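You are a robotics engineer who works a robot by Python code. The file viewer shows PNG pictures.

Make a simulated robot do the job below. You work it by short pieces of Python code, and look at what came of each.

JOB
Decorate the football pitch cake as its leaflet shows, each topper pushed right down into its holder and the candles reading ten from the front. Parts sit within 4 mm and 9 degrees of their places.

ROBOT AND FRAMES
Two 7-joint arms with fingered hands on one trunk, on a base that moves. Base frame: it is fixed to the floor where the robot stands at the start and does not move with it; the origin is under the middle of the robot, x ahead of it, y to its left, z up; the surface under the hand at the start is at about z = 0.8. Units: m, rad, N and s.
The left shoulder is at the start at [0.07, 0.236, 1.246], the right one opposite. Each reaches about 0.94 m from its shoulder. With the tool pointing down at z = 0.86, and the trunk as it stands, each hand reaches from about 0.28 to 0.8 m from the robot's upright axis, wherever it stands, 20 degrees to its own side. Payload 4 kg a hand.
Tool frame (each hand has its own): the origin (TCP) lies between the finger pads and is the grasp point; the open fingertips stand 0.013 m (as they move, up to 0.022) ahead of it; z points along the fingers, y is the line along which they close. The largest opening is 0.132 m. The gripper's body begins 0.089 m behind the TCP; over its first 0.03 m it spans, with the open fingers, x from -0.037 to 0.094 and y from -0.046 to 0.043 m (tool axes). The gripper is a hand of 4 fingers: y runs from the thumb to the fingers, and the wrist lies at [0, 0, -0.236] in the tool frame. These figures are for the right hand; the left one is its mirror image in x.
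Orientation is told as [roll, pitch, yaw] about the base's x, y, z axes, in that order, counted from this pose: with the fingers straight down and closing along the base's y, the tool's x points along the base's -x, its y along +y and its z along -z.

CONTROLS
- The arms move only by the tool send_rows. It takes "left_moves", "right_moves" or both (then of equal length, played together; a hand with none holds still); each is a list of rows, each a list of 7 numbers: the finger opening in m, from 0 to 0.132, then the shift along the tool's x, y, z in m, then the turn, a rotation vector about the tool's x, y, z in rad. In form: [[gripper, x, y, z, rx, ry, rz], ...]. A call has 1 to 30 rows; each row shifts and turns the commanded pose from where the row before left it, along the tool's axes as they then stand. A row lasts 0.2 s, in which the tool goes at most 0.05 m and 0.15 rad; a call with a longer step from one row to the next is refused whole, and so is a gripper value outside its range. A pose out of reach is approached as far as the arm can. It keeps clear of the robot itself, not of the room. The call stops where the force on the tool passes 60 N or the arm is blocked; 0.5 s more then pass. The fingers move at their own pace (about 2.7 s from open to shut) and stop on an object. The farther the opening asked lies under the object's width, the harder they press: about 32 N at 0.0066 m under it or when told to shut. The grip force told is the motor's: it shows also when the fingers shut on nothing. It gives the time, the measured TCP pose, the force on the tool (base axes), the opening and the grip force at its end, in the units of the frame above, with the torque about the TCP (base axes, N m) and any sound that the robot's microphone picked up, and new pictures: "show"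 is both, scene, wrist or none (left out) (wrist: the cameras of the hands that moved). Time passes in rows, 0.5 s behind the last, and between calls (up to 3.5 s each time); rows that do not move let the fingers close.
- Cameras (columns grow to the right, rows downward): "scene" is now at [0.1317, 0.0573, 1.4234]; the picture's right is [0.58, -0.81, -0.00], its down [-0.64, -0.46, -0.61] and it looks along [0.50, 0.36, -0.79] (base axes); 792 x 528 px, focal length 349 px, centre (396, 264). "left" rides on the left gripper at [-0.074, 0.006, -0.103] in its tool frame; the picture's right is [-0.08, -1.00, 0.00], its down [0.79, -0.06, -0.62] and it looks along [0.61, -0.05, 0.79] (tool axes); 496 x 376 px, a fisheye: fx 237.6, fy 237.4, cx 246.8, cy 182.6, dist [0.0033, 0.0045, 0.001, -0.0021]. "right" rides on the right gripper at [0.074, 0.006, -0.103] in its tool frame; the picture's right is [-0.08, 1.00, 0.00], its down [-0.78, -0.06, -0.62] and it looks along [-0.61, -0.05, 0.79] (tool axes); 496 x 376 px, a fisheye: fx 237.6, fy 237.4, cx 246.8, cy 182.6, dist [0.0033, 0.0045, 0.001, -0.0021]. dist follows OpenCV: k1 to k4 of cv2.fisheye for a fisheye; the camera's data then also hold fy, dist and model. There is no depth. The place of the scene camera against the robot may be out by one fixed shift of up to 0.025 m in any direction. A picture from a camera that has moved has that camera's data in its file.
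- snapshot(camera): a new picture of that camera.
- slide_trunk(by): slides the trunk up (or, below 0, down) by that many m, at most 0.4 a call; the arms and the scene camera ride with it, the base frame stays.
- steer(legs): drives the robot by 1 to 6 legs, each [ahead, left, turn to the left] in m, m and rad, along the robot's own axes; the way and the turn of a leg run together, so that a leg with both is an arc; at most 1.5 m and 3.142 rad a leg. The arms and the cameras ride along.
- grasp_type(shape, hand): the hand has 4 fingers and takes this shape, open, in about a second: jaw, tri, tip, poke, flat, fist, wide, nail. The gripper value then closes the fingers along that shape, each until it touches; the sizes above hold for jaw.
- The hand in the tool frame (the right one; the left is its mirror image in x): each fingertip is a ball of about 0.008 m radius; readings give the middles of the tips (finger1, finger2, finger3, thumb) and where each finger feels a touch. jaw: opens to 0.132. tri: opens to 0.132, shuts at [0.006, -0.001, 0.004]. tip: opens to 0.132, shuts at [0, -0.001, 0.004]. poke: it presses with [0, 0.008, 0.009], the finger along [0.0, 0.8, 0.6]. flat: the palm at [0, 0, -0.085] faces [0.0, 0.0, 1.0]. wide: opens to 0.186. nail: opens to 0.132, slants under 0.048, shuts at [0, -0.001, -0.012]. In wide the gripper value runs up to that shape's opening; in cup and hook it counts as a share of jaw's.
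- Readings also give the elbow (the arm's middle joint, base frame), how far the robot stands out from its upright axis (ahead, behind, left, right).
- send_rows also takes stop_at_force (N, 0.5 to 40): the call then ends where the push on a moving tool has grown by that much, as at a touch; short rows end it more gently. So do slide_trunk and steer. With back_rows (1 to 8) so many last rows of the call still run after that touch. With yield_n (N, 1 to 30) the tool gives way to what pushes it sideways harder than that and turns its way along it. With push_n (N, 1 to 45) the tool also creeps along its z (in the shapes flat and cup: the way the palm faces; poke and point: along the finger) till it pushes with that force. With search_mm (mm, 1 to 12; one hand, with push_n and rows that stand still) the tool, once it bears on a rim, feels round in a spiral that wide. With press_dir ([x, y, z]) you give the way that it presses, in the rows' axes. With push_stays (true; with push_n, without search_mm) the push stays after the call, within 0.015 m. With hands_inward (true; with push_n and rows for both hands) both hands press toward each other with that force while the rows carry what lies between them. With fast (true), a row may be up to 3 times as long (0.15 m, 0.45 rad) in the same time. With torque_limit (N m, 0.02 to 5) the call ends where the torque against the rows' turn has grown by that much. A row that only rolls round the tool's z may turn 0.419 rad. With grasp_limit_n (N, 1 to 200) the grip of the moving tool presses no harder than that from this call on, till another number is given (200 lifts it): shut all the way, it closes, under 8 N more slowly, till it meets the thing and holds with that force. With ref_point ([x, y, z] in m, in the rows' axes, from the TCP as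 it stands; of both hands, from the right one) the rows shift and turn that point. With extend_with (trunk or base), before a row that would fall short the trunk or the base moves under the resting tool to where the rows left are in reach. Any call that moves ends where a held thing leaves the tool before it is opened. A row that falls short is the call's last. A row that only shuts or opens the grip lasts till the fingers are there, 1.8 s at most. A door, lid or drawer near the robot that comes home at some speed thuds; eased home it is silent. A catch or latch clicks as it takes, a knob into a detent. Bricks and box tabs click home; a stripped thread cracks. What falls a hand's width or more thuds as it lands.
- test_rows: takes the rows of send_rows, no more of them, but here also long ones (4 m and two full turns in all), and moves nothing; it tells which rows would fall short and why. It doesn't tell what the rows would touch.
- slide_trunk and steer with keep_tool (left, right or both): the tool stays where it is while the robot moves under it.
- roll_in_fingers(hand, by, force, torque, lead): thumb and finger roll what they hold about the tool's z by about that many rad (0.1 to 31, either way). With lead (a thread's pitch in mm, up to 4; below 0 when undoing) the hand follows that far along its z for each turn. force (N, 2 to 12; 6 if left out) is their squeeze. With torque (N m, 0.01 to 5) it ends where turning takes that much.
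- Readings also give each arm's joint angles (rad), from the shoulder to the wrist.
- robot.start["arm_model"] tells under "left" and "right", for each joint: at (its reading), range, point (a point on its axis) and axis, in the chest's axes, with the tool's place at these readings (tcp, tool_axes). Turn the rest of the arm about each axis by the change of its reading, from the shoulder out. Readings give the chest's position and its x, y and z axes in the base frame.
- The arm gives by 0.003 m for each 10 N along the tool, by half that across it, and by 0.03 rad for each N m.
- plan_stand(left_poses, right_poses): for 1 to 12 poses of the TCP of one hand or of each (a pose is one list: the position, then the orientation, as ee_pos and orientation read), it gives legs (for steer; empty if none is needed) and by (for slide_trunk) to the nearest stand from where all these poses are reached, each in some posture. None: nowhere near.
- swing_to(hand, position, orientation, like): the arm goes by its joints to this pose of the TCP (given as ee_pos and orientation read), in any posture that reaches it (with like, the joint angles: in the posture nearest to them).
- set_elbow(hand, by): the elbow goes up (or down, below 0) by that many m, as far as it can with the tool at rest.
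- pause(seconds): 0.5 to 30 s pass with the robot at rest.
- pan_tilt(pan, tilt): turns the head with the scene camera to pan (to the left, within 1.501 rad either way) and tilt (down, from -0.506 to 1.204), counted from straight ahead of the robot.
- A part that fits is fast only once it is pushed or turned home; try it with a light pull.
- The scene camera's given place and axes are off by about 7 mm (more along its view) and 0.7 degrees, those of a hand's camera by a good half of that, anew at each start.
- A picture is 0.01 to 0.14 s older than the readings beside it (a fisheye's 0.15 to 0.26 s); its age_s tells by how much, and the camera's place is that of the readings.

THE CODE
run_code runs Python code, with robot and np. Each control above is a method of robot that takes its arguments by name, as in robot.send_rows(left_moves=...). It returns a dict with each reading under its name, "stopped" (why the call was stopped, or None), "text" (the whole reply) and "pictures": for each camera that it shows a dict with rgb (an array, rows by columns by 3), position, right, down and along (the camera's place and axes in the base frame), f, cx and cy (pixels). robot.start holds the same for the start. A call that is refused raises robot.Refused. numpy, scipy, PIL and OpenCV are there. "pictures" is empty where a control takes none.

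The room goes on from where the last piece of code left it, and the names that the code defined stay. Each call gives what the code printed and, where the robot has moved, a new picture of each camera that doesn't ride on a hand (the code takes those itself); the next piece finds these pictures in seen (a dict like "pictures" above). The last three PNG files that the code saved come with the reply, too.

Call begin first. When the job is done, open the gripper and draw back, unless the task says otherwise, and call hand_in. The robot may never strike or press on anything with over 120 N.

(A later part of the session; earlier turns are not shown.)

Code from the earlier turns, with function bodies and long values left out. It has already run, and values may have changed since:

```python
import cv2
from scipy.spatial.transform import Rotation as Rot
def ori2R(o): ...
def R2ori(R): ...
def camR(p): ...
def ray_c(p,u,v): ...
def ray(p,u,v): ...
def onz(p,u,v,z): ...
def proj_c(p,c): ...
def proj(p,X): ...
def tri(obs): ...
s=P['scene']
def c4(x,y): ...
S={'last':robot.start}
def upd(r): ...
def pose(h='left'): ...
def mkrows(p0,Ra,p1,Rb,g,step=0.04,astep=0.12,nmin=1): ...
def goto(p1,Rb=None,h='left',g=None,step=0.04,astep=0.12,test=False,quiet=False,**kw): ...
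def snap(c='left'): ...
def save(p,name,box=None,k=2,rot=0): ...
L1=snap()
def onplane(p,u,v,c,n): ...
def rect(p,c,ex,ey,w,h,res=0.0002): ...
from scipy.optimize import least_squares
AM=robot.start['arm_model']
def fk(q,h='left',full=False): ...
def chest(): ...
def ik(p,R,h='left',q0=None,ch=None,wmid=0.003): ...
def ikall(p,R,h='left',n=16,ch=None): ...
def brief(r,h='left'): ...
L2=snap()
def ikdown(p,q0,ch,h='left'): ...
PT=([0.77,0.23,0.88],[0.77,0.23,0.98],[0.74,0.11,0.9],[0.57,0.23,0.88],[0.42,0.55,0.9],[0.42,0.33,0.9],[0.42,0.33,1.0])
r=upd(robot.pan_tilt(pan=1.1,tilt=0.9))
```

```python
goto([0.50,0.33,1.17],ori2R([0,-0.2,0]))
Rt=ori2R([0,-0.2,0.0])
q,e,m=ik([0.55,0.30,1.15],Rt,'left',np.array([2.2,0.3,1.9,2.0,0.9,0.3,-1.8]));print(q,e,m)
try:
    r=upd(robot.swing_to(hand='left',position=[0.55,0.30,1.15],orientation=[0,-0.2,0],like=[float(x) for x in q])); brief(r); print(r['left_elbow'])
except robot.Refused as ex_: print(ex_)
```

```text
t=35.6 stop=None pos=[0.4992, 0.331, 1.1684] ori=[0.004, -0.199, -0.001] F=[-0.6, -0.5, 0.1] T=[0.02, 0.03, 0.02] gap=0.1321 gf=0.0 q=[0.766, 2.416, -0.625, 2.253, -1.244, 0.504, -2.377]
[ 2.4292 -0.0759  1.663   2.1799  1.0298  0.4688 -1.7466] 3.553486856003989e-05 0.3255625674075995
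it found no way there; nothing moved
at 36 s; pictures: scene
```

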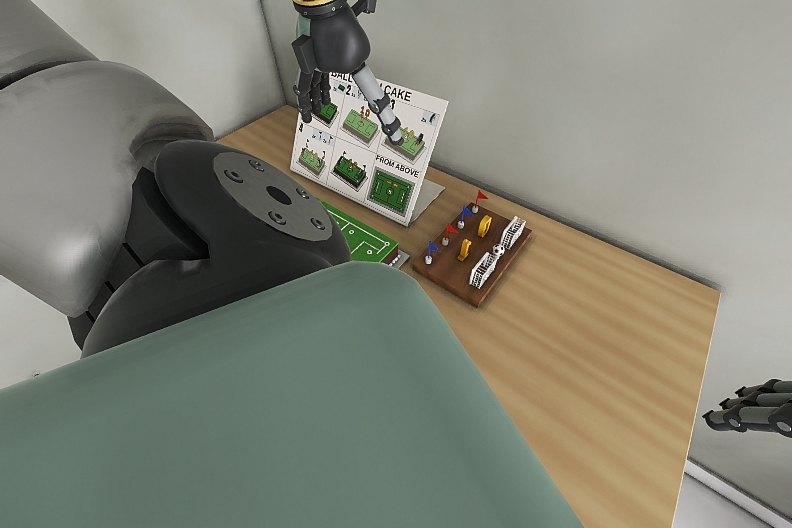

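```python
qa=np.array(S['last']['left_joint angles']);c,C=chest()
def path(qa,qb,n=10):
    for t in np.linspace(0,1,n+1):
        qq=qa+(qb-qa)*t;a,b,pp=fk(qq,full=True);print(round(t,2),qq.round(2),'tcp',(c+C@a).round(2),'z',(C@b)[:,2].round(2),'elb',(c+C@pp[3]).round(2),'wr',(c+C@pp[5]).round(2))
path(qa,q)
for p in([0.45,0.55,1.15],[0.3,0.65,1.15]):
    print(p)
    for o in ikall(p,ori2R([0,-0.2,0.5]),n=20): print(o[0].round(2),round(o[2],2),(c+C@fk(o[0],full=True)[2][3]).round(2))
```

```text
0.0 [ 0.77  2.42 -0.62  2.25 -1.24  0.5  -2.38] tcp [0.5  0.33 1.17] z [ 0.2   0.   -0.98] elb [0.16 0.43 1.48] wr [0.45 0.33 1.4 ]
0.1 [ 0.93  2.17 -0.4   2.25 -1.02  0.5  -2.31] tcp [0.58 0.16 1.28] z [ 0.49 -0.43 -0.76] elb [0.2  0.47 1.42] wr [0.46 0.27 1.46]
0.2 [ 1.1   1.92 -0.17  2.24 -0.79  0.5  -2.25] tcp [0.54 0.04 1.46] z [ 0.48 -0.82 -0.32] elb [0.26 0.48 1.36] wr [0.43 0.23 1.53]
0.3 [ 1.26  1.67  0.06  2.23 -0.56  0.49 -2.19] tcp [0.38 0.01 1.63] z [ 0.15 -0.98  0.15] elb [0.32 0.46 1.32] wr [0.35 0.24 1.59]
0.4 [ 1.43  1.42  0.29  2.22 -0.33  0.49 -2.12] tcp [0.18 0.1  1.71] z [-0.34 -0.83  0.43] elb [0.39 0.43 1.31] wr [0.26 0.29 1.61]
0.5 [ 1.6   1.17  0.52  2.22 -0.11  0.49 -2.06] tcp [0.01 0.27 1.67] z [-0.79 -0.46  0.4 ] elb [0.44 0.38 1.31] wr [0.2  0.37 1.58]
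0.6 [ 1.76  0.92  0.75  2.21  0.12  0.48 -2.  ] tcp [-0.05  0.45  1.52] z [-1.   -0.01  0.08] elb [0.48 0.31 1.34] wr [0.19 0.45 1.5 ]
0.7 [ 1.93  0.67  0.98  2.2   0.35  0.48 -1.94] tcp [0.04 0.56 1.33] z [-0.87  0.31 -0.37] elb [0.5  0.24 1.39] wr [0.24 0.49 1.42]
0.8 [ 2.1   0.42  1.21  2.19  0.58  0.48 -1.87] tcp [0.22 0.57 1.18] z [-0.51  0.41 -0.76] elb [0.49 0.17 1.45] wr [0.34 0.48 1.36]
0.9 [ 2.26  0.17  1.43  2.19  0.8   0.47 -1.81] tcp [0.41 0.47 1.12] z [-0.09  0.27 -0.96] elb [0.45 0.1  1.5 ] wr [0.44 0.41 1.35]
1.0 [ 2.43 -0.08  1.66  2.18  1.03  0.47 -1.75] tcp [0.55 0.3  1.15] z [ 0.2  -0.   -0.98] elb [0.38 0.04 1.55] wr [0.5  0.3  1.38]
[0.45, 0.55, 1.15]
[ 2.55  0.48  1.27  1.86  1.04  0.51 -1.67] 0.42 [0.41 0.24 1.53]
[ 0.78  2.56 -1.13  1.85 -1.12  0.48 -2.52] 0.01 [0.12 0.42 1.49]
[-0.84  2.57 -1.98  1.81  1.38  0.36 -1.57] 0.0 [0.45 0.24 1.48]
[0.3, 0.65, 1.15]
[ 2.85  0.76  0.82  1.66  1.18  0.54 -1.9 ] 0.12 [0.34 0.35 1.52]
at 36 s; pictures: none, as the robot has not moved
```

```python
PT=([0.802,0.217,0.84],[0.802,0.217,0.98],[0.76,0.11,0.85],[0.76,0.11,0.98],[0.62,0.11,0.85],[0.587,0.23,0.84],[0.42,0.55,0.87],[0.57,0.55,0.87],[0.42,0.33,0.87],[0.42,0.33,1.0])
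for dz in(0,-0.06,-0.12):
    ch=(c+[0,0,dz],C);print(dz)
    for p in PT:
        q_,e,m,y,el=ikdown(p,np.array([0.1,2.2,0.1,2.1,-1.3,0.66,-2.4]),ch);print('  ',p,q_.round(2),round(e,3),round(m,2),'yaw@q7=0',round(y,2),el.round(2))
```

```text
0
   [0.802, 0.217, 0.84] [-1.15  2.46 -0.06  1.24 -0.21  0.58] 0.045 0.0 yaw@q7=0 1.86 [0.51 0.22 1.36]
   [0.802, 0.217, 0.98] [-1.06  2.44  0.15  1.03 -0.73  0.83] 0.0 0.09 yaw@q7=0 2.22 [0.5  0.22 1.39]
   [0.76, 0.11, 0.85] [-1.15  2.57  0.08  1.35 -0.33  0.53] 0.025 0.0 yaw@q7=0 1.76 [0.51 0.18 1.37]
   [0.76, 0.11, 0.98] [-1.02  2.45  0.4   1.27 -0.9   0.62] 0.0 0.11 yaw@q7=0 2.1 [0.5  0.21 1.4 ]
   [0.62, 0.11, 0.85] [-1.07  2.3   0.34  1.78 -0.69  0.16] 0.0 0.08 yaw@q7=0 1.84 [0.5  0.26 1.37]
   [0.587, 0.23, 0.84] [ 1.17  1.45 -1.56  1.79 -1.21 -0.13] 0.0 0.26 yaw@q7=0 2.33 [0.4  0.41 1.26]
   [0.42, 0.55, 0.87] [ 0.05  2.1  -1.53  1.75 -0.09  0.35] 0.0 0.47 yaw@q7=0 2.65 [0.32 0.43 1.43]
   [0.57, 0.55, 0.87] [ 0.06  1.85 -1.03  1.3  -0.67  0.5 ] 0.0 0.72 yaw@q7=0 2.83 [0.35 0.44 1.35]
   [0.42, 0.33, 0.87] [ 0.44  2.03 -1.29  2.27 -0.68 -0.12] 0.0 0.24 yaw@q7=0 2.39 [0.29 0.45 1.4 ]
   [0.42, 0.33, 1.0] [ 0.71  2.3  -1.1   2.41 -1.02  0.18] 0.0 0.1 yaw@q7=0 2.34 [0.2  0.45 1.45]
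-0.06
   [0.802, 0.217, 0.84] [-1.15  2.51 -0.1   1.11 -0.19  0.77] 0.01 0.0 yaw@q7=0 1.83 [0.51 0.2  1.31]
   [0.802, 0.217, 0.98] [-0.95  2.47  0.12  1.02 -0.83  0.9 ] 0.0 0.1 yaw@q7=0 2.3 [0.49 0.22 1.36]
   [0.76, 0.11, 0.85] [-1.15  2.48  0.34  1.24 -0.71  0.59] 0.0 0.0 yaw@q7=0 2.0 [0.51 0.2  1.31]
   [0.76, 0.11, 0.98] [-0.91  2.48  0.38  1.26 -1.    0.7 ] 0.0 0.09 yaw@q7=0 2.15 [0.49 0.21 1.37]
   [0.62, 0.11, 0.85] [-0.9   2.26  0.34  1.85 -0.82  0.22] 0.0 0.25 yaw@q7=0 1.85 [0.48 0.28 1.34]
   [0.587, 0.23, 0.84] [-0.54  1.99 -0.04  1.93 -0.88  0.13] 0.0 0.58 yaw@q7=0 2.12 [0.42 0.38 1.33]
   [0.42, 0.55, 0.87] [ 0.44  2.24 -1.56  1.8  -0.48  0.39] 0.0 0.33 yaw@q7=0 2.84 [0.25 0.44 1.4 ]
   [0.57, 0.55, 0.87] [ 0.12  1.97 -1.04  1.37 -0.72  0.55] 0.0 0.59 yaw@q7=0 2.83 [0.34 0.44 1.34]
   [0.42, 0.33, 0.87] [ 0.6   2.16 -1.25  2.35 -0.85 -0.  ] 0.0 0.16 yaw@q7=0 2.36 [0.25 0.46 1.37]
   [0.42, 0.33, 1.0] [ 0.76  2.39 -0.93  2.42 -1.14  0.37] 0.0 0.1 yaw@q7=0 2.34 [0.17 0.44 1.41]
-0.12
   [0.802, 0.217, 0.84] [-1.1   2.43  0.16  1.03 -0.68  0.81] 0.0 0.05 yaw@q7=0 2.19 [0.51 0.22 1.26]
   [0.802, 0.217, 0.98] [-0.87  2.53  0.04  0.99 -0.88  1.02] 0.0 0.04 yaw@q7=0 2.34 [0.48 0.21 1.32]
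   [0.76, 0.11, 0.85] [-1.04  2.45  0.4   1.26 -0.88  0.61] 0.0 0.11 yaw@q7=0 2.09 [0.5  0.21 1.28]
   [0.76, 0.11, 0.98] [-0.81  2.53  0.33  1.23 -1.07  0.8 ] 0.0 0.04 yaw@q7=0 2.21 [0.47 0.2  1.34]
   [0.62, 0.11, 0.85] [-0.73  2.24  0.33  1.9  -0.93  0.3 ] 0.0 0.32 yaw@q7=0 1.86 [0.46 0.3  1.31]
   [0.587, 0.23, 0.84] [-0.31  2.06 -0.15  1.99 -0.94  0.24] 0.0 0.51 yaw@q7=0 2.1 [0.4  0.38 1.31]
   [0.42, 0.55, 0.87] [ 0.63  2.34 -1.47  1.82 -0.8   0.43] 0.0 0.22 yaw@q7=0 2.95 [0.2  0.45 1.34]
   [0.57, 0.55, 0.87] [ 0.15  2.08 -1.02  1.4  -0.8   0.62] 0.0 0.48 yaw@q7=0 2.86 [0.33 0.43 1.31]
   [0.42, 0.33, 0.87] [ 0.69  2.28 -1.12  2.4  -1.    0.15] 0.0 0.11 yaw@q7=0 2.34 [0.21 0.45 1.33]
   [0.42, 0.33, 1.0] [ 0.77  2.46 -0.76  2.38 -1.24  0.55] 0.0 0.1 yaw@q7=0 2.38 [0.15 0.43 1.36]
at 36 s; pictures: none, as the robot has not moved
```

```python
for dz in(0.04,0,-0.06):
    ch=(c+[0,0,dz],C);print(dz)
    for p in PT:
        q_,e,m,y,el=ikdown(p,np.array([1.8,0.5,-1.8,1.5,-1.2,0.5,-2.4]),ch);print('  ',p,q_.round(2),round(e,3),round(m,2),'yaw@q7=0',round(y,2),el.round(2))
q2_,e,m=ik([0.62,0.30,1.12],ori2R([0,-0.2,0.3]),'left',np.array([2.0,0.8,-1.9,1.8,-1.2,0.3,-1.8]));print(q2_,e,m)
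path(qa,q2_)
```

```text
0.04
   [0.802, 0.217, 0.84] [ 1.37  0.67 -2.3   0.43 -0.96  0.66] 0.0 0.26 yaw@q7=0 2.6 [0.52 0.19 1.25]
   [0.802, 0.217, 0.98] [ 1.73  0.83 -2.23  0.71 -1.28  0.47] 0.0 0.19 yaw@q7=0 2.72 [0.52 0.24 1.34]
   [0.76, 0.11, 0.85] [ 1.41  0.77 -1.92  0.88 -1.14  0.19] 0.0 0.32 yaw@q7=0 2.47 [0.52 0.21 1.27]
   [0.76, 0.11, 0.98] [ 1.8   0.84 -2.17  1.11 -1.25  0.32] 0.0 0.21 yaw@q7=0 2.36 [0.51 0.24 1.36]
   [0.62, 0.11, 0.85] [ 1.39  1.11 -1.84  1.64 -1.15 -0.11] 0.0 0.32 yaw@q7=0 2.12 [0.48 0.32 1.28]
   [0.587, 0.23, 0.84] [ 1.03  1.41 -1.51  1.73 -1.12 -0.15] 0.0 0.35 yaw@q7=0 2.36 [0.41 0.41 1.28]
   [0.42, 0.55, 0.87] [ 0.74  2.02 -1.82  1.66 -0.53  0.25] 0.0 0.55 yaw@q7=0 2.91 [0.26 0.48 1.41]
   [0.57, 0.55, 0.87] [ 0.33  1.72 -1.19  1.2  -0.79  0.41] 0.0 0.68 yaw@q7=0 2.95 [0.35 0.45 1.35]
   [0.42, 0.33, 0.87] [ 0.35  1.94 -1.31  2.2  -0.6  -0.18] 0.0 0.31 yaw@q7=0 2.41 [0.32 0.45 1.42]
   [0.42, 0.33, 1.0] [ 0.65  2.22 -1.19  2.38 -0.93  0.07] 0.0 0.13 yaw@q7=0 2.35 [0.23 0.45 1.48]
0
   [0.802, 0.217, 0.84] [ 1.46  0.74 -2.17  0.52 -1.12  0.52] 0.0 0.35 yaw@q7=0 2.71 [0.52 0.21 1.24]
   [0.802, 0.217, 0.98] [ 1.83  0.82 -2.31  0.75 -1.32  0.52] 0.0 0.15 yaw@q7=0 2.72 [0.51 0.24 1.33]
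   [0.76, 0.11, 0.85] [ 1.53  0.81 -1.99  0.98 -1.18  0.22] 0.0 0.29 yaw@q7=0 2.42 [0.52 0.23 1.26]
   [0.76, 0.11, 0.98] [ 1.92  0.83 -2.25  1.14 -1.28  0.38] 0.0 0.18 yaw@q7=0 2.35 [0.51 0.24 1.35]
   [0.62, 0.11, 0.85] [ 1.55  1.13 -1.93  1.71 -1.2  -0.06] 0.0 0.27 yaw@q7=0 2.07 [0.48 0.33 1.27]
   [0.587, 0.23, 0.84] [ 1.17  1.45 -1.55  1.79 -1.21 -0.13] 0.0 0.26 yaw@q7=0 2.33 [0.4  0.41 1.26]
   [0.42, 0.55, 0.87] [ 0.61  2.1  -1.69  1.72 -0.53  0.3 ] 0.0 0.46 yaw@q7=0 2.88 [0.25 0.47 1.4 ]
   [0.57, 0.55, 0.87] [ 0.4   1.79 -1.19  1.26 -0.86  0.42] 0.0 0.6 yaw@q7=0 2.97 [0.34 0.45 1.33]
   [0.42, 0.33, 0.87] [ 0.49  2.03 -1.33  2.27 -0.71 -0.12] 0.0 0.24 yaw@q7=0 2.4 [0.29 0.46 1.4 ]
   [0.42, 0.33, 1.0] [ 0.71  2.3  -1.1   2.41 -1.02  0.18] 0.0 0.1 yaw@q7=0 2.34 [0.2  0.45 1.45]
-0.06
   [0.802, 0.217, 0.84] [ 1.61  0.81 -2.16  0.65 -1.23  0.45] 0.0 0.24 yaw@q7=0 2.73 [0.52 0.23 1.22]
   [0.802, 0.217, 0.98] [ 1.98  0.77 -2.47  0.75 -1.37  0.63] 0.0 0.09 yaw@q7=0 2.74 [0.51 0.23 1.31]
   [0.76, 0.11, 0.85] [ 1.71  0.84 -2.11  1.08 -1.23  0.28] 0.0 0.24 yaw@q7=0 2.37 [0.52 0.24 1.24]
   [0.76, 0.11, 0.98] [ 2.08  0.78 -2.37  1.15 -1.33  0.49] 0.0 0.14 yaw@q7=0 2.36 [0.5  0.23 1.33]
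   [0.62, 0.11, 0.85] [ 1.79  1.15 -2.06  1.79 -1.27  0.03] 0.0 0.19 yaw@q7=0 2.02 [0.47 0.34 1.25]
   [0.587, 0.23, 0.84] [ 1.38  1.5  -1.6   1.87 -1.37 -0.07] 0.0 0.1 yaw@q7=0 2.28 [0.39 0.42 1.21]
   [0.42, 0.55, 0.87] [ 0.67  2.23 -1.59  1.78 -0.71  0.34] 0.0 0.33 yaw@q7=0 2.94 [0.22 0.46 1.37]
   [0.57, 0.55, 0.87] [ 0.27  1.93 -1.07  1.34 -0.86  0.5 ] 0.0 0.61 yaw@q7=0 2.92 [0.33 0.45 1.32]
   [0.42, 0.33, 0.87] [ 0.6   2.16 -1.25  2.35 -0.85 -0.  ] 0.0 0.16 yaw@q7=0 2.36 [0.25 0.46 1.37]
   [0.42, 0.33, 1.0] [ 0.76  2.39 -0.93  2.42 -1.14  0.37] 0.0 0.1 yaw@q7=0 2.34 [0.17 0.44 1.41]
[ 2.6099  1.2842 -2.5656  1.6443 -1.4661  0.0988 -2.1012] 0.10555053397758854 2.220446049250313e-16
0.0 [ 0.77  2.42 -0.62  2.25 -1.24  0.5  -2.38] tcp [0.5  0.33 1.17] z [ 0.2   0.   -0.98] elb [0.16 0.43 1.48] wr [0.45 0.33 1.4 ]
0.1 [ 0.95  2.3  -0.82  2.19 -1.27  0.46 -2.35] tcp [0.51 0.33 1.13] z [ 0.2  -0.13 -0.97] elb [0.17 0.47 1.43] wr [0.46 0.36 1.36]
0.2 [ 1.13  2.19 -1.01  2.13 -1.29  0.42 -2.32] tcp [0.52 0.32 1.1 ] z [ 0.19 -0.24 -0.95] elb [0.18 0.48 1.37] wr [0.48 0.38 1.32]
0.3 [ 1.32  2.08 -1.21  2.07 -1.31  0.38 -2.29] tcp [0.54 0.3  1.06] z [ 0.16 -0.33 -0.93] elb [0.21 0.49 1.33] wr [0.5  0.38 1.28]
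0.4 [ 1.5   1.96 -1.4   2.01 -1.33  0.34 -2.27] tcp [0.55 0.27 1.03] z [ 0.12 -0.39 -0.91] elb [0.25 0.49 1.3 ] wr [0.53 0.36 1.25]
0.5 [ 1.69  1.85 -1.6   1.95 -1.36  0.3  -2.24] tcp [0.57 0.24 1.01] z [ 0.07 -0.41 -0.91] elb [0.29 0.48 1.28] wr [0.55 0.33 1.23]
0.6 [ 1.87  1.74 -1.79  1.89 -1.38  0.26 -2.21] tcp [0.59 0.21 1.  ] z [ 0.04 -0.39 -0.92] elb [0.32 0.46 1.27] wr [0.58 0.3  1.22]
0.7 [ 2.06  1.62 -1.98  1.83 -1.4   0.22 -2.18] tcp [0.61 0.2  1.  ] z [ 0.04 -0.33 -0.94] elb [0.36 0.45 1.28] wr [0.61 0.28 1.22]
0.8 [ 2.24  1.51 -2.18  1.77 -1.42  0.18 -2.16] tcp [0.64 0.2  1.01] z [ 0.06 -0.23 -0.97] elb [0.39 0.43 1.3 ] wr [0.63 0.25 1.24]
0.9 [ 2.43  1.4  -2.37  1.71 -1.44  0.14 -2.13] tcp [0.67 0.22 1.03] z [ 0.11 -0.11 -0.99] elb [0.4  0.41 1.33] wr [0.64 0.24 1.27]
1.0 [ 2.61  1.28 -2.57  1.64 -1.47  0.1  -2.1 ] tcp [0.7  0.25 1.07] z [ 0.18  0.04 -0.98] elb [0.41 0.4  1.37] wr [0.66 0.24 1.3 ]
at 36 s; pictures: none, as the robot has not moved
```

```python
def Ry(yaw,tilt=0.0,roll=0.0):
    # tool down with yaw; tilt>0 turns the camera's view toward straight down
    return ori2R([roll,-tilt,yaw])
def yaw_now(h='left'):
    return R2ori(pose(h)[1])[2]
YAW={'left':0.0}
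def turn_to(p,yaw,tilt=0.0,roll=0.0,step=0.04,**kw):
    # goes by the unwrapped yaw, in pieces under 1.5 rad
    y0=YAW['left'];p0=pose()[0];n=int(max(1,np.ceil(abs(yaw-y0)/1.5)))
    for i in range(1,n+1):
        r=goto(p0+(np.array(p)-p0)*i/n,Ry(y0+(yaw-y0)*i/n,tilt,roll),step=step,quiet=(i<n),**kw)
        if r['stopped'] or any('out of reach' in k for k in r):
            if i<n: brief(r)
            break
    ya=yaw_now();YAW['left']=ya+2*np.pi*np.round((y0+(yaw-y0)*i/n-ya)/(2*np.pi))
    return r
CAL=[]
def shot(name=None,k=2):
    upd(robot.pause(seconds=0.6)); p=snap(); 
    if name: save(p,name,k=k)
    return p
turn_to([0.50,0.44,1.0],0.3,0.4); CAL.append(shot('c0.png'))
turn_to([0.49,0.44,0.98],1.57,0.3); CAL.append(shot('c1.png'))
turn_to([0.49,0.44,0.98],3.14,0.2); CAL.append(shot('c2.png'))
print(S['last']['left_elbow'])
```

```text
t=37.4 stop=None pos=[0.5012, 0.4382, 1.0012] ori=[-0.004, -0.4, 0.3] F=[0.4, 0.6, -0.6] T=[-0.01, 0.02, 0.02] gap=0.1321 gf=0.2 q=[1.049, 2.381, -1.443, 2.241, -0.845, -0.126, -2.426]
t=40.7 stop=None pos=[0.4917, 0.4399, 0.9798] ori=[-0.001, -0.301, 1.572] F=[0.1, 0.1, -0.2] T=[0.04, 0.04, 0.0] gap=0.1321 gf=0.1 q=[0.63, 2.089, -1.061, 2.103, -1.243, -0.059, -0.902]
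t=45.0 stop=None pos=[0.4902, 0.441, 0.9792] ori=[0.004, -0.199, 3.138] F=[-0.2, 0.2, 0.3] T=[0.02, 0.0, 0.02] gap=0.1321 gf=0.0 q=[0.487, 2.058, -1.014, 1.791, -1.213, 0.403, 0.391]
[0.2877, 0.4522, 1.4152]
at 46 s; pictures: scene, c0.png, c1.png, c2.png
```

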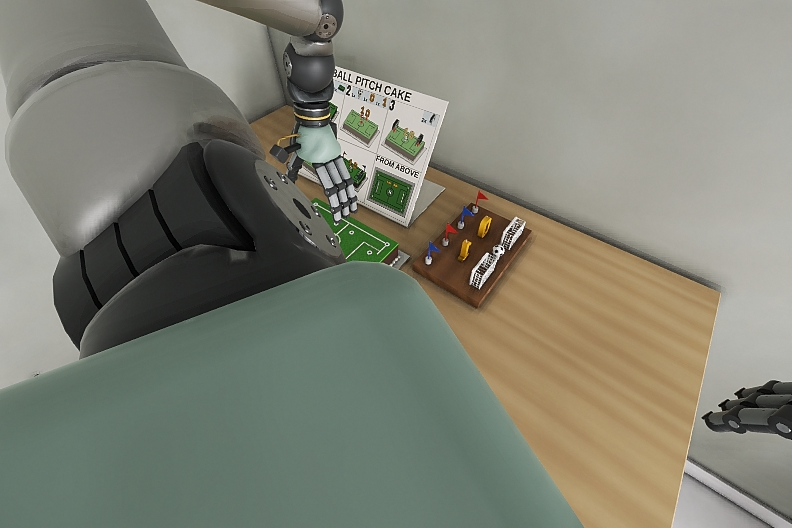

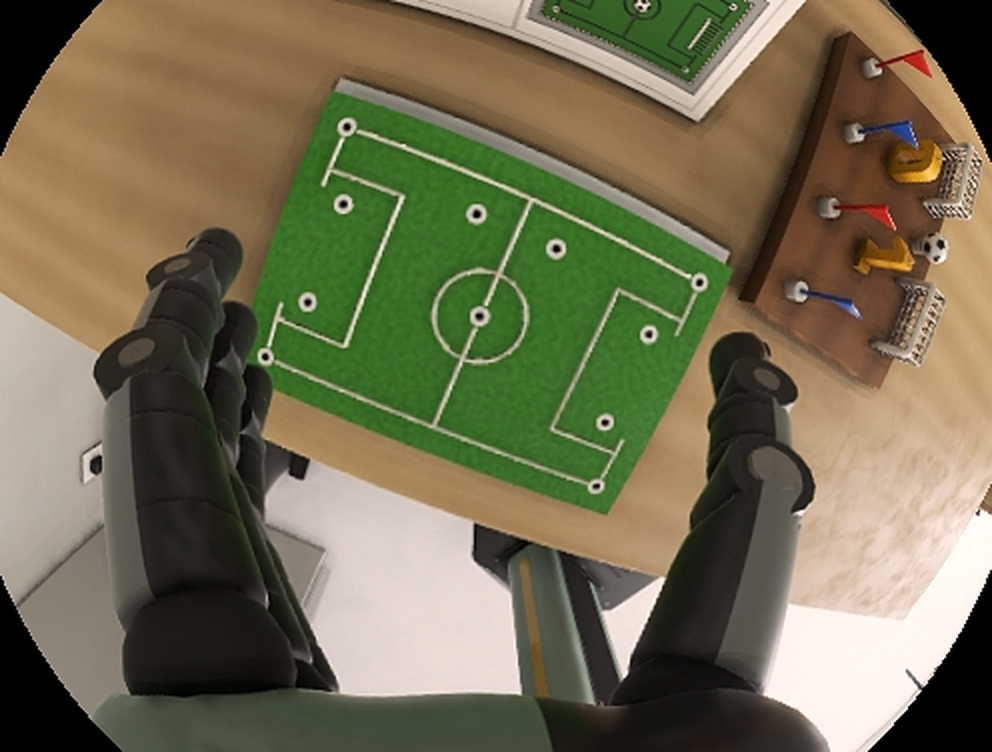

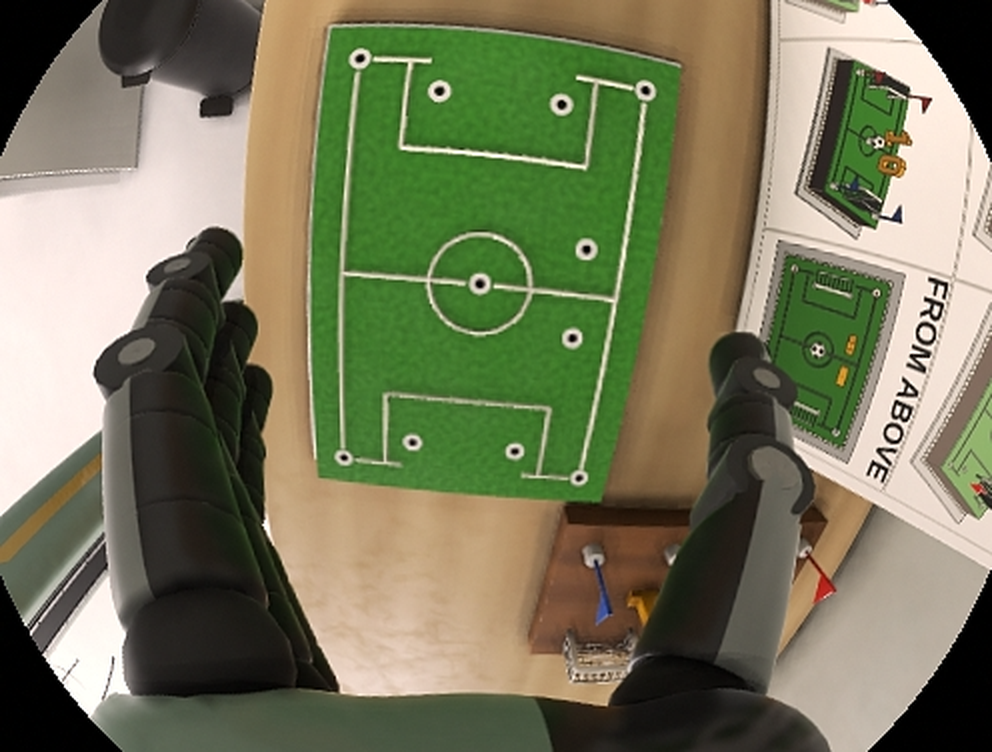

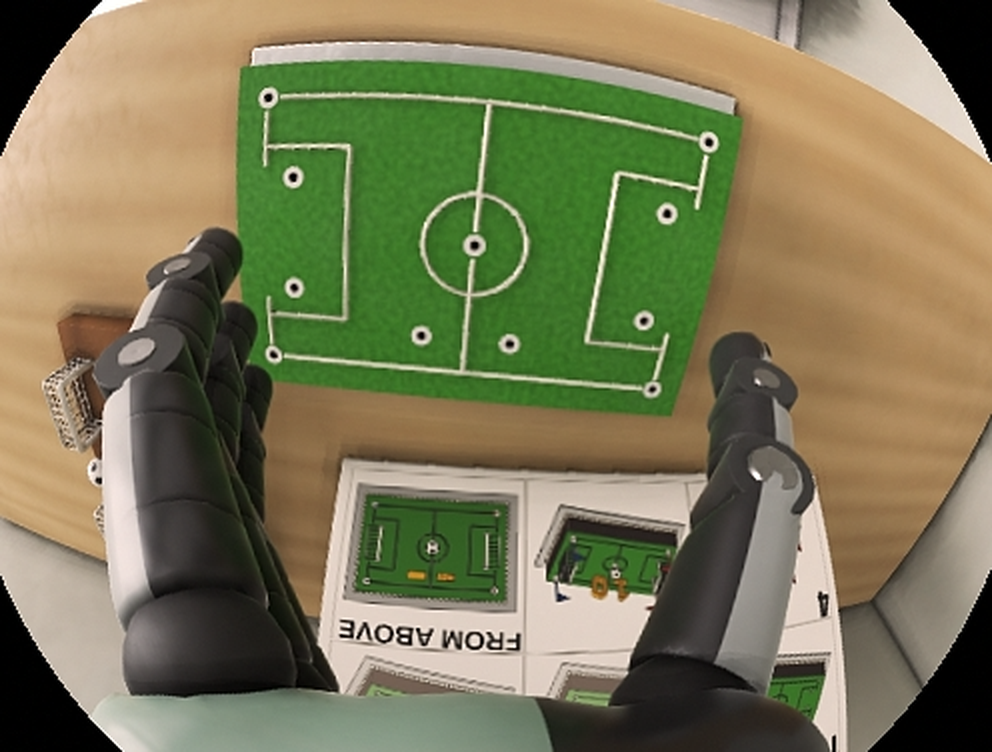

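```python
turn_to([0.49,0.44,0.93],3.14,0.0); CAL.append(shot())
turn_to([0.46,0.50,0.92],3.6,0.0); CAL.append(shot())
turn_to([0.49,0.44,0.96],4.71,0.0); CAL.append(shot())
turn_to([0.51,0.39,0.92],4.71,0.0); CAL.append(shot('c1.png'))
turn_to([0.52,0.38,0.92],3.14,0.0); CAL.append(shot())
turn_to([0.49,0.44,0.93],2.3,0.25); CAL.append(shot())
turn_to([0.48,0.48,0.92],1.57,0.0); CAL.append(shot('c2.png'))
turn_to([0.50,0.42,0.95],0.8,0.0); CAL.append(shot())
turn_to([0.52,0.40,0.98],1.57,0.0); CAL.append(shot())
```

```text
t=46.4 stop=None pos=[0.4884, 0.4396, 0.9299] ori=[0.001, 0.001, -3.138] F=[-0.6, 1.7, 0.3] T=[0.02, -0.01, -0.01] gap=0.1321 gf=0.0 q=[0.634, 2.114, -1.302, 1.941, -0.878, 0.204, 0.471]
t=48.3 stop=None pos=[0.4616, 0.5009, 0.9186] ori=[0.0, -0.003, -2.686] F=[-0.3, 0.4, 0.6] T=[-0.03, 0.04, 0.02] gap=0.1321 gf=0.1 q=[0.703, 2.154, -1.482, 1.84, -0.81, 0.255, 0.764]
t=51.2 stop=None pos=[0.4889, 0.4392, 0.9617] ori=[0.004, 0.005, -1.569] F=[0.7, 0.2, 0.5] T=[0.0, -0.01, 0.01] gap=0.1321 gf=0.2 q=[0.852, 2.135, -1.297, 1.957, -1.101, 0.195, 1.993]
t=52.7 stop=None pos=[0.5102, 0.3888, 0.9204] ori=[0.001, 0.006, -1.575] F=[0.2, 0.3, -0.5] T=[0.04, 0.0, -0.04] gap=0.1321 gf=0.1 q=[0.834, 1.988, -1.295, 1.979, -1.082, 0.087, 2.122]
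t=56.8 stop=None pos=[0.5203, 0.3791, 0.9206] ori=[0.003, -0.004, 3.138] F=[-0.4, -0.1, -0.3] T=[0.01, 0.0, 0.0] gap=0.1321 gf=0.1 q=[0.682, 1.967, -1.189, 1.963, -1.031, 0.115, 0.588]
t=59.5 stop=None pos=[0.4906, 0.4399, 0.9306] ori=[-0.002, -0.248, 2.305] F=[0.7, 0.1, -0.2] T=[-0.01, -0.03, -0.01] gap=0.1321 gf=0.0 q=[0.522, 1.946, -1.059, 1.881, -1.234, 0.089, -0.288]
t=62.0 stop=None pos=[0.4798, 0.4794, 0.92] ori=[0.001, 0.0, 1.565] F=[0.2, -0.1, -1.3] T=[-0.02, 0.04, 0.0] gap=0.1321 gf=0.1 q=[0.56, 2.131, -1.368, 1.857, -0.761, 0.265, -1.178]
t=64.5 stop=None pos=[0.5003, 0.4207, 0.9501] ori=[-0.002, -0.002, 0.796] F=[0.3, 0.6, 0.0] T=[0.01, 0.03, -0.02] gap=0.1321 gf=0.1 q=[0.417, 2.169, -1.141, 1.986, -0.782, 0.264, -1.773]
t=66.8 stop=None pos=[0.52, 0.4, 0.9807] ori=[-0.001, -0.004, 1.577] F=[-0.7, -0.8, 0.1] T=[0.02, -0.02, 0.02] gap=0.1321 gf=0.0 q=[0.51, 2.135, -1.023, 1.984, -0.983, 0.272, -0.977]
at 67 s; pictures: scene, c1.png, c2.png
```

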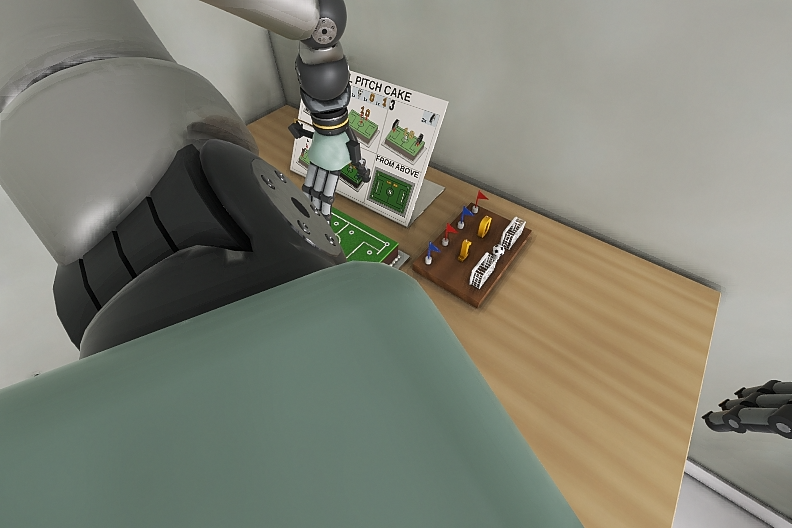

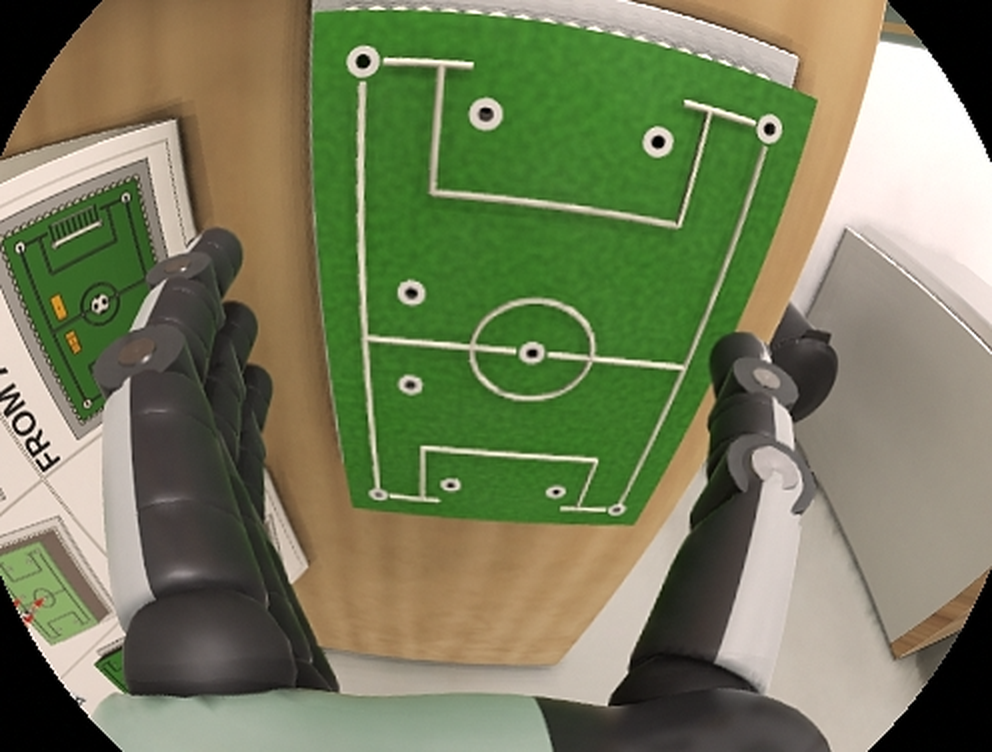

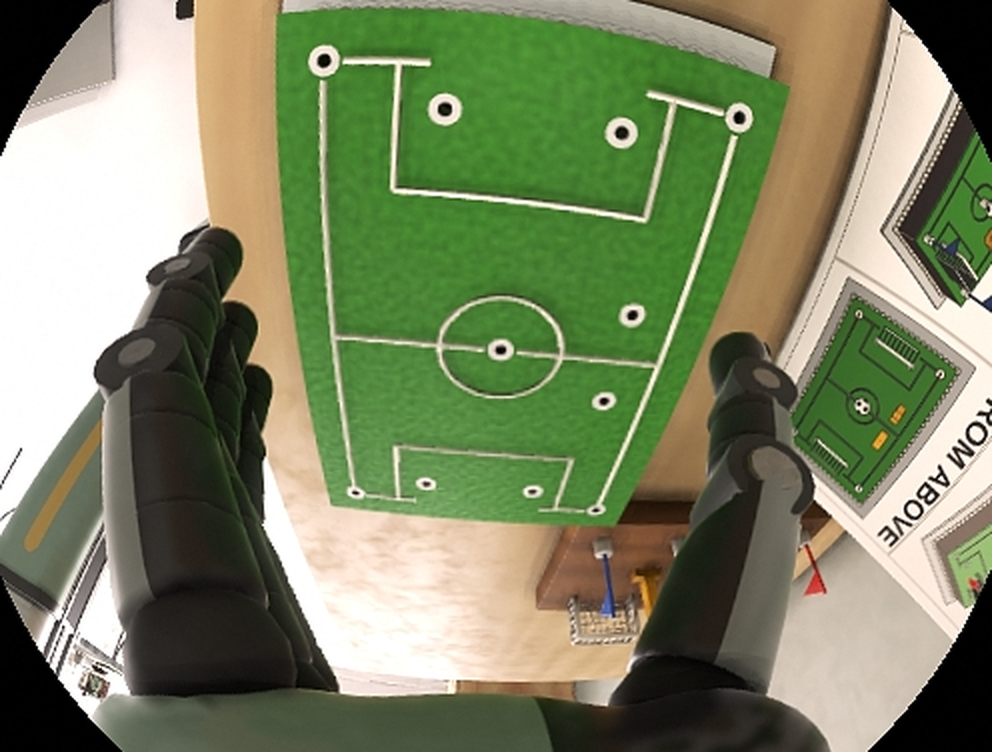

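```python
names=['BL','BR','FL','FR','gLB','gLF','gRB','gRF','c1','c0','C']
px0=dict(BL=(346,127),BR=(700,283),FL=(265,357),FR=(596,486),gLB=(343,204),gLF=(307,302),gRB=(649,334),gRF=(604,422),c1=(476,214),c0=(556,249),C=(479,316))
px1=dict(BL=(646,91),BR=(579,478),FL=(359,58),FR=(344,457),gLB=(561,104),gLF=(439,91),gRB=(514,451),gRF=(412,442),c1=(586,249),c0=(572,338),C=(479,284))
px2=dict(BL=(652,389),BR=(274,355),FL=(709,142),FR=(268,97),gLB=(644,320),gLF=(667,213),gRB=(294,288),gRF=(293,177),c1=(509,344),c0=(421,335),C=(474,245))
H={}
for n_ in names:
    X,res=tri([(CAL[i],d[n_][0]/2-.25,d[n_][1]/2-.25) for i,d in enumerate((px0,px1,px2))]);H[n_]=X;print(n_,X,res)
EX,EY=np.array([0,-1.,0]),np.array([-1.,0,0])
def ringtpl(res,ro=0.0055,ri=0.0022,R=0.0075):
    n=int(R/res);y,x=np.mgrid[-n:n+1,-n:n+1]*res;r=np.hypot(x,y)
    t=np.where(r<ri,0.1,np.where(r<ro,1.0,0.15)).astype(np.float32);return cv2.GaussianBlur(t,(0,0),0.0005/res)
def findring(p,X,w=0.03,res=0.0002):
    uv=proj(p,X)[0]
    if not(8<uv[0]<488 and 8<uv[1]<368): return None
    im=rect(p,X,EX,EY,w+1e-9,w+1e-9,res)[...,2].astype(np.float32)
    t=ringtpl(res);m=cv2.matchTemplate(im,t,cv2.TM_CCOEFF_NORMED)
    j,i=np.unravel_index(m.argmax(),m.shape)
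    if not(0<i<m.shape[1]-1 and 0<j<m.shape[0]-1): return None
    di=0.5*(m[j,i-1]-m[j,i+1])/(m[j,i-1]-2*m[j,i]+m[j,i+1]);dj=0.5*(m[j-1,i]-m[j+1,i])/(m[j-1,i]-2*m[j,i]+m[j+1,i])
    n=t.shape[0]//2;Y=X+((i+di+n)-w/res/2)*res*EX+((j+dj+n)-w/res/2)*res*EY
    return proj(p,Y)[0],m.max(),Y
OBS=[]
for k,p in enumerate(CAL):
    for n_ in names:
        f=findring(p,H[n_])
        if f is not None and f[1]>0.7: OBS.append((k,n_,f[0],f[1]))
print(len(OBS),[sum(o[0]==k for o in OBS) for k in range(len(CAL))])
def corrected(p,x):
    q=dict(p);R=camR(p);q['position']=p['position']+R@x[:3];R2=R@Rot.from_rotvec(x[3:6]).as_matrix()
    q['right'],q['down'],q['along']=R2.T
    if len(x)>6: q['f']=p['f']*(1+x[6]);q['fy']=p['fy']*(1+x[6])
    return q
def resid(v,nx):
    x=v[:nx];Hs=v[nx:].reshape(-1,3);cs=[corrected(p,x) for p in CAL]
    return np.concatenate([proj(cs[k],Hs[names.index(n_)])[0]-uv for k,n_,uv,_ in OBS])
for nx in(7,6):
    sol=least_squares(resid,np.r_[np.zeros(nx),np.array([H[n_] for n_ in names]).ravel()],args=(nx,),loss='soft_l1',f_scale=0.5,x_scale=0.001)
    print(nx,sol.x[:nx],np.sqrt(np.mean(sol.fun**2)))
XC=sol.x[:6];H={n_:sol.x[6:].reshape(-1,3)[i] for i,n_ in enumerate(names)}
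for n_ in names: print(n_,H[n_])
rr=sol.fun.reshape(-1,2)
for k in range(len(CAL)):
    e=rr[[o[0]==k for o in OBS]];print(k,e.mean(0),e.std(0))
```

```text
BL [0.5617 0.5441 0.863 ] [array([2.4, 0.6]), array([ 0.4, -0.5]), array([ 1.9, -0. ])]
BR [0.5533 0.3228 0.8633] [array([0.9, 0.7]), array([ 0.3, -0.3]), array([ 0.8, -0.1])]
FL [0.4196 0.5491 0.8645] [array([1.8, 0.5]), array([ 0.8, -0.3]), array([ 2.1, -0.3])]
FR [0.4119 0.33   0.8664] [array([0.9, 0.7]), array([ 0.3, -0.2]), array([ 1.2, -0.1])]
gLB [0.5197 0.5302 0.8619] [array([2. , 0.7]), array([ 0.7, -0.3]), array([ 1.9, -0.3])]
gLF [0.4602 0.5322 0.8631] [array([2.2, 0.7]), array([ 0.7, -0.6]), array([ 2.1, -0.2])]
gRB [0.5123 0.3403 0.8634] [array([1.1, 1.1]), array([ 0.7, -0.3]), array([ 1.3, -0.3])]
gRF [0.4533 0.3441 0.8661] [array([1.2, 1. ]), array([ 0.5, -0.3]), array([ 1.5, -0.1])]
c1 [0.5386 0.458  0.8628] [array([2.1, 0.9]), array([ 0.6, -0.1]), array([ 2.2, -0.3])]
c0 [0.5368 0.4103 0.8622] [array([1.7, 0.9]), array([ 0.4, -0.3]), array([ 1.7, -0.2])]
C [0.4861 0.4362 0.8637] [array([2. , 1.1]), array([ 0.7, -0.5]), array([ 2.1, -0.2])]
115 [11, 11, 11, 10, 9, 7, 10, 10, 9, 11, 9, 7]
7 [ 0.0024 -0.0011  0.0048  0.003   0.0025 -0.0041 -0.0023] 0.5715986354634335
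6 [ 0.0024 -0.0011  0.0043  0.0031  0.0024 -0.004 ] 0.5722369849695266
BL [0.5643 0.5455 0.8559]
BR [0.557  0.3213 0.8557]
FL [0.4204 0.5501 0.8562]
FR [0.4131 0.3268 0.8572]
gLB [0.5217 0.5308 0.8559]
gLF [0.4618 0.5328 0.8562]
gRB [0.5154 0.3388 0.856 ]
gRF [0.4555 0.341  0.8563]
c1 [0.5413 0.4582 0.856 ]
c0 [0.5396 0.4102 0.856 ]
C [0.4885 0.436  0.8563]
0 [ 0.1059 -0.5037] [0.1254 0.1093]
1 [-0.0261 -0.0924] [0.0608 0.0728]
2 [-0.9902  1.0751] [0.323  0.2306]
3 [ 1.2462 -0.3413] [0.2123 0.0828]
4 [0.0886 0.339 ] [0.0729 0.3479]
5 [ 0.0284 -0.5178] [0.1814 0.2115]
6 [0.3923 0.5886] [0.1537 0.2326]
7 [-0.4734 -0.0909] [0.3189 0.1582]
8 [0.0563 0.3376] [0.1605 0.0939]
9 [-0.9372 -0.0292] [0.2025 0.1378]
10 [0.3835 0.0153] [0.2426 0.119 ]
11 [ 0.0785 -0.4323] [0.1431 0.1826]
at 67 s; pictures: none, as the robot has not moved
```

```python
HM=dict(BL=(72,112),BR=(72,-112),FL=(-72,112),FR=(-72,-112),gLB=(30,96),gLF=(-30,96),gRB=(30,-96),gRF=(-30,-96),c1=(52,24),c0=(52,-24),C=(0,0))
def Rz(a): return Rot.from_euler('z',a).as_matrix()
def holes(ck): return {n_:ck[:3]+Rz(ck[3])@np.r_[np.array(HM[n_])*0.001,0] for n_ in names}
def perturb(p,d):
    q=dict(p);D=Rot.from_rotvec(d[3:]).as_matrix();q['position']=p['tp']+D@(p['position']-p['tp'])+d[:3]
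    q['right'],q['down'],q['along']=(D@camR(p)).T;q['tp']=p['tp']+d[:3];q['tR']=D@p['tR'];return q
SIG=np.r_[[0.0004]*3,[0.002]*3]
def resid2(v):
    x=v[:6];Hs=holes(v[6:10]);D=v[10:].reshape(-1,6);cs=[perturb(corrected(p,x),D[k]) for k,p in enumerate(CAL)]
    return np.concatenate([(proj(cs[k],Hs[n_])[0]-uv)/0.12 for k,n_,uv,_ in OBS]+[(D/SIG).ravel()])
sol=least_squares(resid2,np.r_[XC,0.4885,0.436,0.856,-0.033,np.zeros(6*len(CAL))],x_scale=0.001,loss='soft_l1',f_scale=2)
XC=sol.x[:6];CK=sol.x[6:10];H=holes(CK);print(XC,CK,np.sqrt(np.mean(sol.fun[:2*len(OBS)]**2))*0.12);print(sol.x[10:].reshape(-1,6)*1000)
def shot(name=None,k=2):
    upd(robot.pause(seconds=0.6)); p=corrected(snap(),XC)
    if name: save(p,name,k=k)
    return p
TR=[]
turn_to([0.60,0.20,0.98],1.57,0.0)
r=upd(robot.set_elbow(hand='left',by=-0.08));brief(r);print(r['left_elbow'])
TR.append(shot('t0.png',3))
```

```text
[ 0.0021 -0.0011  0.0038  0.002   0.0036 -0.0029] [ 0.4885  0.4359  0.8564 -0.0338] 0.06724368523785847
[[ 0.553   0.1248 -0.5533  0.4429 -1.0738 -0.6619]
 [-0.1245  0.1192 -0.1082  0.9835 -0.6027 -0.7036]
 [ 0.7647 -0.6407  1.0052 -2.8867 -1.0071  1.5634]
 [-0.5039  1.2306 -0.0956 -0.4364 -1.6153  0.5685]
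 [ 0.1717  0.3734  0.4619  0.4709  0.1146 -1.9051]
 [ 0.1201 -0.8482  0.264   0.0302  0.1629  1.9945]
 [-0.3701  0.6594 -0.0224  0.0431  1.4707  0.5857]
 [-0.2383 -0.4873  0.1964 -0.1339 -1.693  -0.7424]
 [ 0.424  -0.1137 -0.1617 -0.4467  1.089   0.9857]
 [-0.7844 -0.091  -0.1723  0.3789 -0.8103 -1.0563]
 [ 0.0798 -0.4659 -0.6125  0.2643 -0.313  -0.812 ]
 [-0.075   0.3822  0.0254  1.0411 -0.6969  0.8869]]
t=69.2 stop=None pos=[0.6014, 0.1984, 0.9802] ori=[0.0, -0.002, 1.574] F=[-0.2, -0.8, 0.4] T=[-0.02, 0.0, -0.01] gap=0.1321 gf=0.1 q=[-0.426, 1.962, 0.161, 1.963, -1.166, 0.213, -0.515]
t=70.6 stop=None pos=[0.6024, 0.1989, 0.9787] ori=[0.0, -0.001, 1.574] F=[0.0, -0.3, 0.6] T=[0.01, 0.02, 0.0] gap=0.1321 gf=0.1 q=[-0.82, 1.751, 0.752, 1.92, -1.456, 0.086, -0.586]
[0.4065, 0.4078, 1.327]
at 71 s; pictures: scene, t0.png
```

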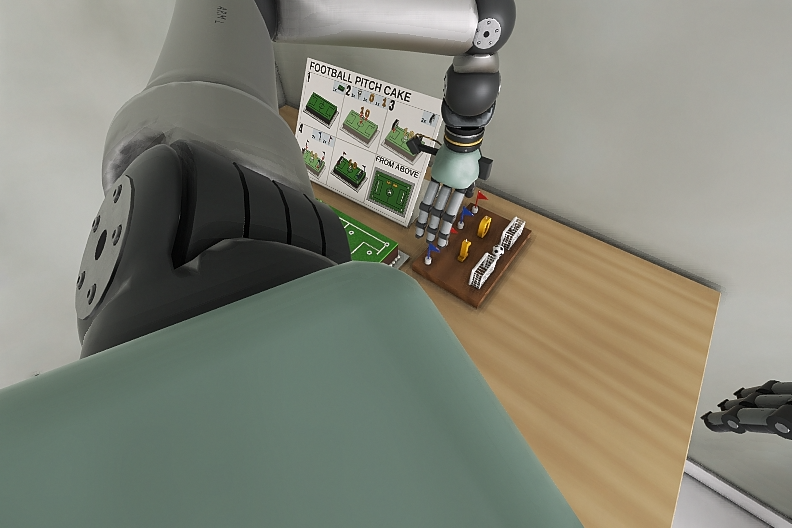

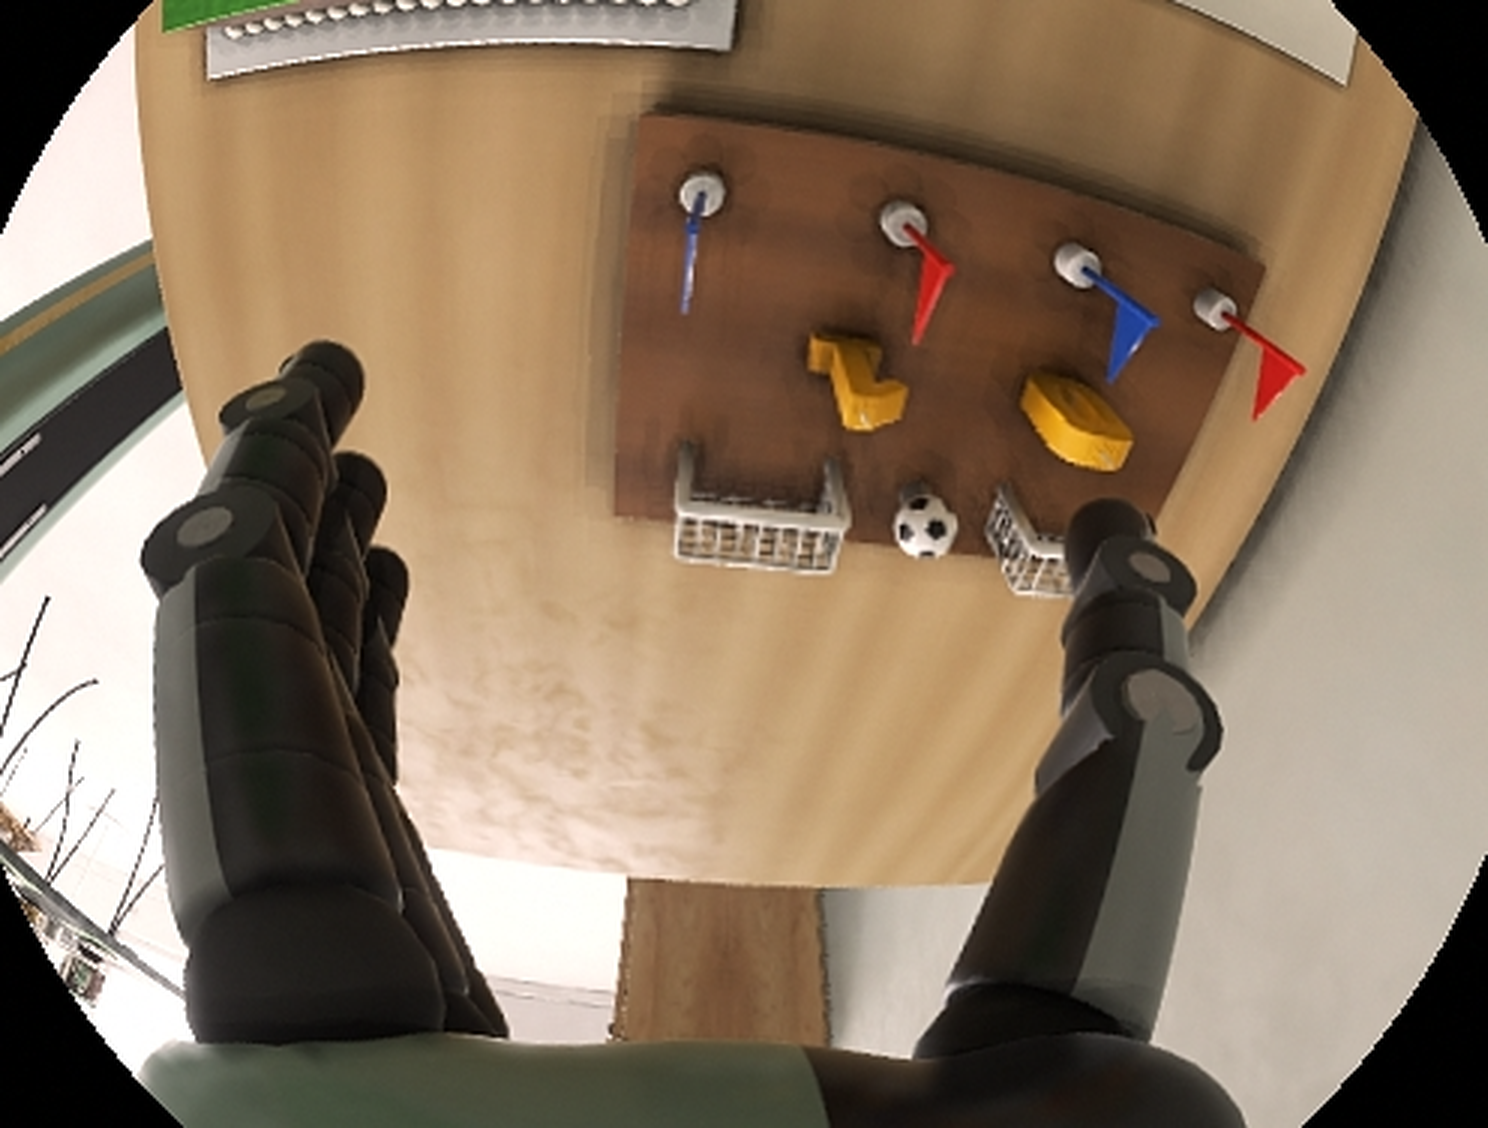

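```python
qa=np.array(S['last']['left_joint angles']);c,C=chest()
qb,e,m=ik([0.66,0.18,0.98],Ry(1.57),'left',np.array([1.8,1.1,-2.0,1.6,-1.3,0.1,-0.6]));print(qb,e,m)
path(qa,qb)
```

```text
[ 2.0708  1.2296 -2.2001  1.6636 -1.4025  0.1456 -0.678 ] 4.9518422656760416e-05 0.06361312219257131
0.0 [-0.82  1.75  0.75  1.92 -1.46  0.09 -0.59] tcp [0.6  0.2  0.98] z [ 0.  0. -1.] elb [0.41 0.41 1.32] wr [0.6  0.2  1.22]
0.1 [-0.53  1.7   0.45  1.89 -1.45  0.09 -0.6 ] tcp [0.6  0.23 0.98] z [-0.   -0.02 -1.  ] elb [0.39 0.42 1.32] wr [0.6  0.23 1.21]
0.2 [-0.24  1.65  0.16  1.87 -1.45  0.1  -0.6 ] tcp [0.59 0.24 0.97] z [-0.02 -0.05 -1.  ] elb [0.38 0.43 1.31] wr [0.6  0.25 1.2 ]
0.3 [ 0.05  1.59 -0.14  1.84 -1.44  0.1  -0.61] tcp [0.59 0.24 0.95] z [-0.04 -0.1  -0.99] elb [0.37 0.44 1.29] wr [0.6  0.26 1.19]
0.4 [ 0.34  1.54 -0.43  1.82 -1.43  0.11 -0.62] tcp [0.58 0.23 0.94] z [-0.07 -0.15 -0.99] elb [0.38 0.44 1.27] wr [0.6  0.26 1.17]
0.5 [ 0.63  1.49 -0.73  1.79 -1.43  0.12 -0.63] tcp [0.58 0.2  0.92] z [-0.1  -0.19 -0.98] elb [0.39 0.43 1.26] wr [0.61 0.25 1.16]
0.6 [ 0.91  1.44 -1.02  1.77 -1.42  0.12 -0.64] tcp [0.59 0.18 0.92] z [-0.11 -0.2  -0.97] elb [0.4  0.41 1.25] wr [0.62 0.23 1.15]
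0.7 [ 1.2   1.39 -1.32  1.74 -1.42  0.13 -0.65] tcp [0.6  0.16 0.92] z [-0.12 -0.18 -0.98] elb [0.42 0.4  1.26] wr [0.63 0.2  1.15]
0.8 [ 1.49  1.33 -1.61  1.71 -1.41  0.13 -0.66] tcp [0.61 0.15 0.93] z [-0.1  -0.14 -0.98] elb [0.44 0.38 1.27] wr [0.64 0.18 1.16]
0.9 [ 1.78  1.28 -1.91  1.69 -1.41  0.14 -0.67] tcp [0.63 0.16 0.95] z [-0.06 -0.08 -1.  ] elb [0.45 0.37 1.3 ] wr [0.65 0.18 1.19]
1.0 [ 2.07  1.23 -2.2   1.66 -1.4   0.15 -0.68] tcp [0.66 0.18 0.98] z [ 0. -0. -1.] elb [0.45 0.36 1.34] wr [0.66 0.18 1.22]
at 71 s; pictures: none, as the robot has not moved
```

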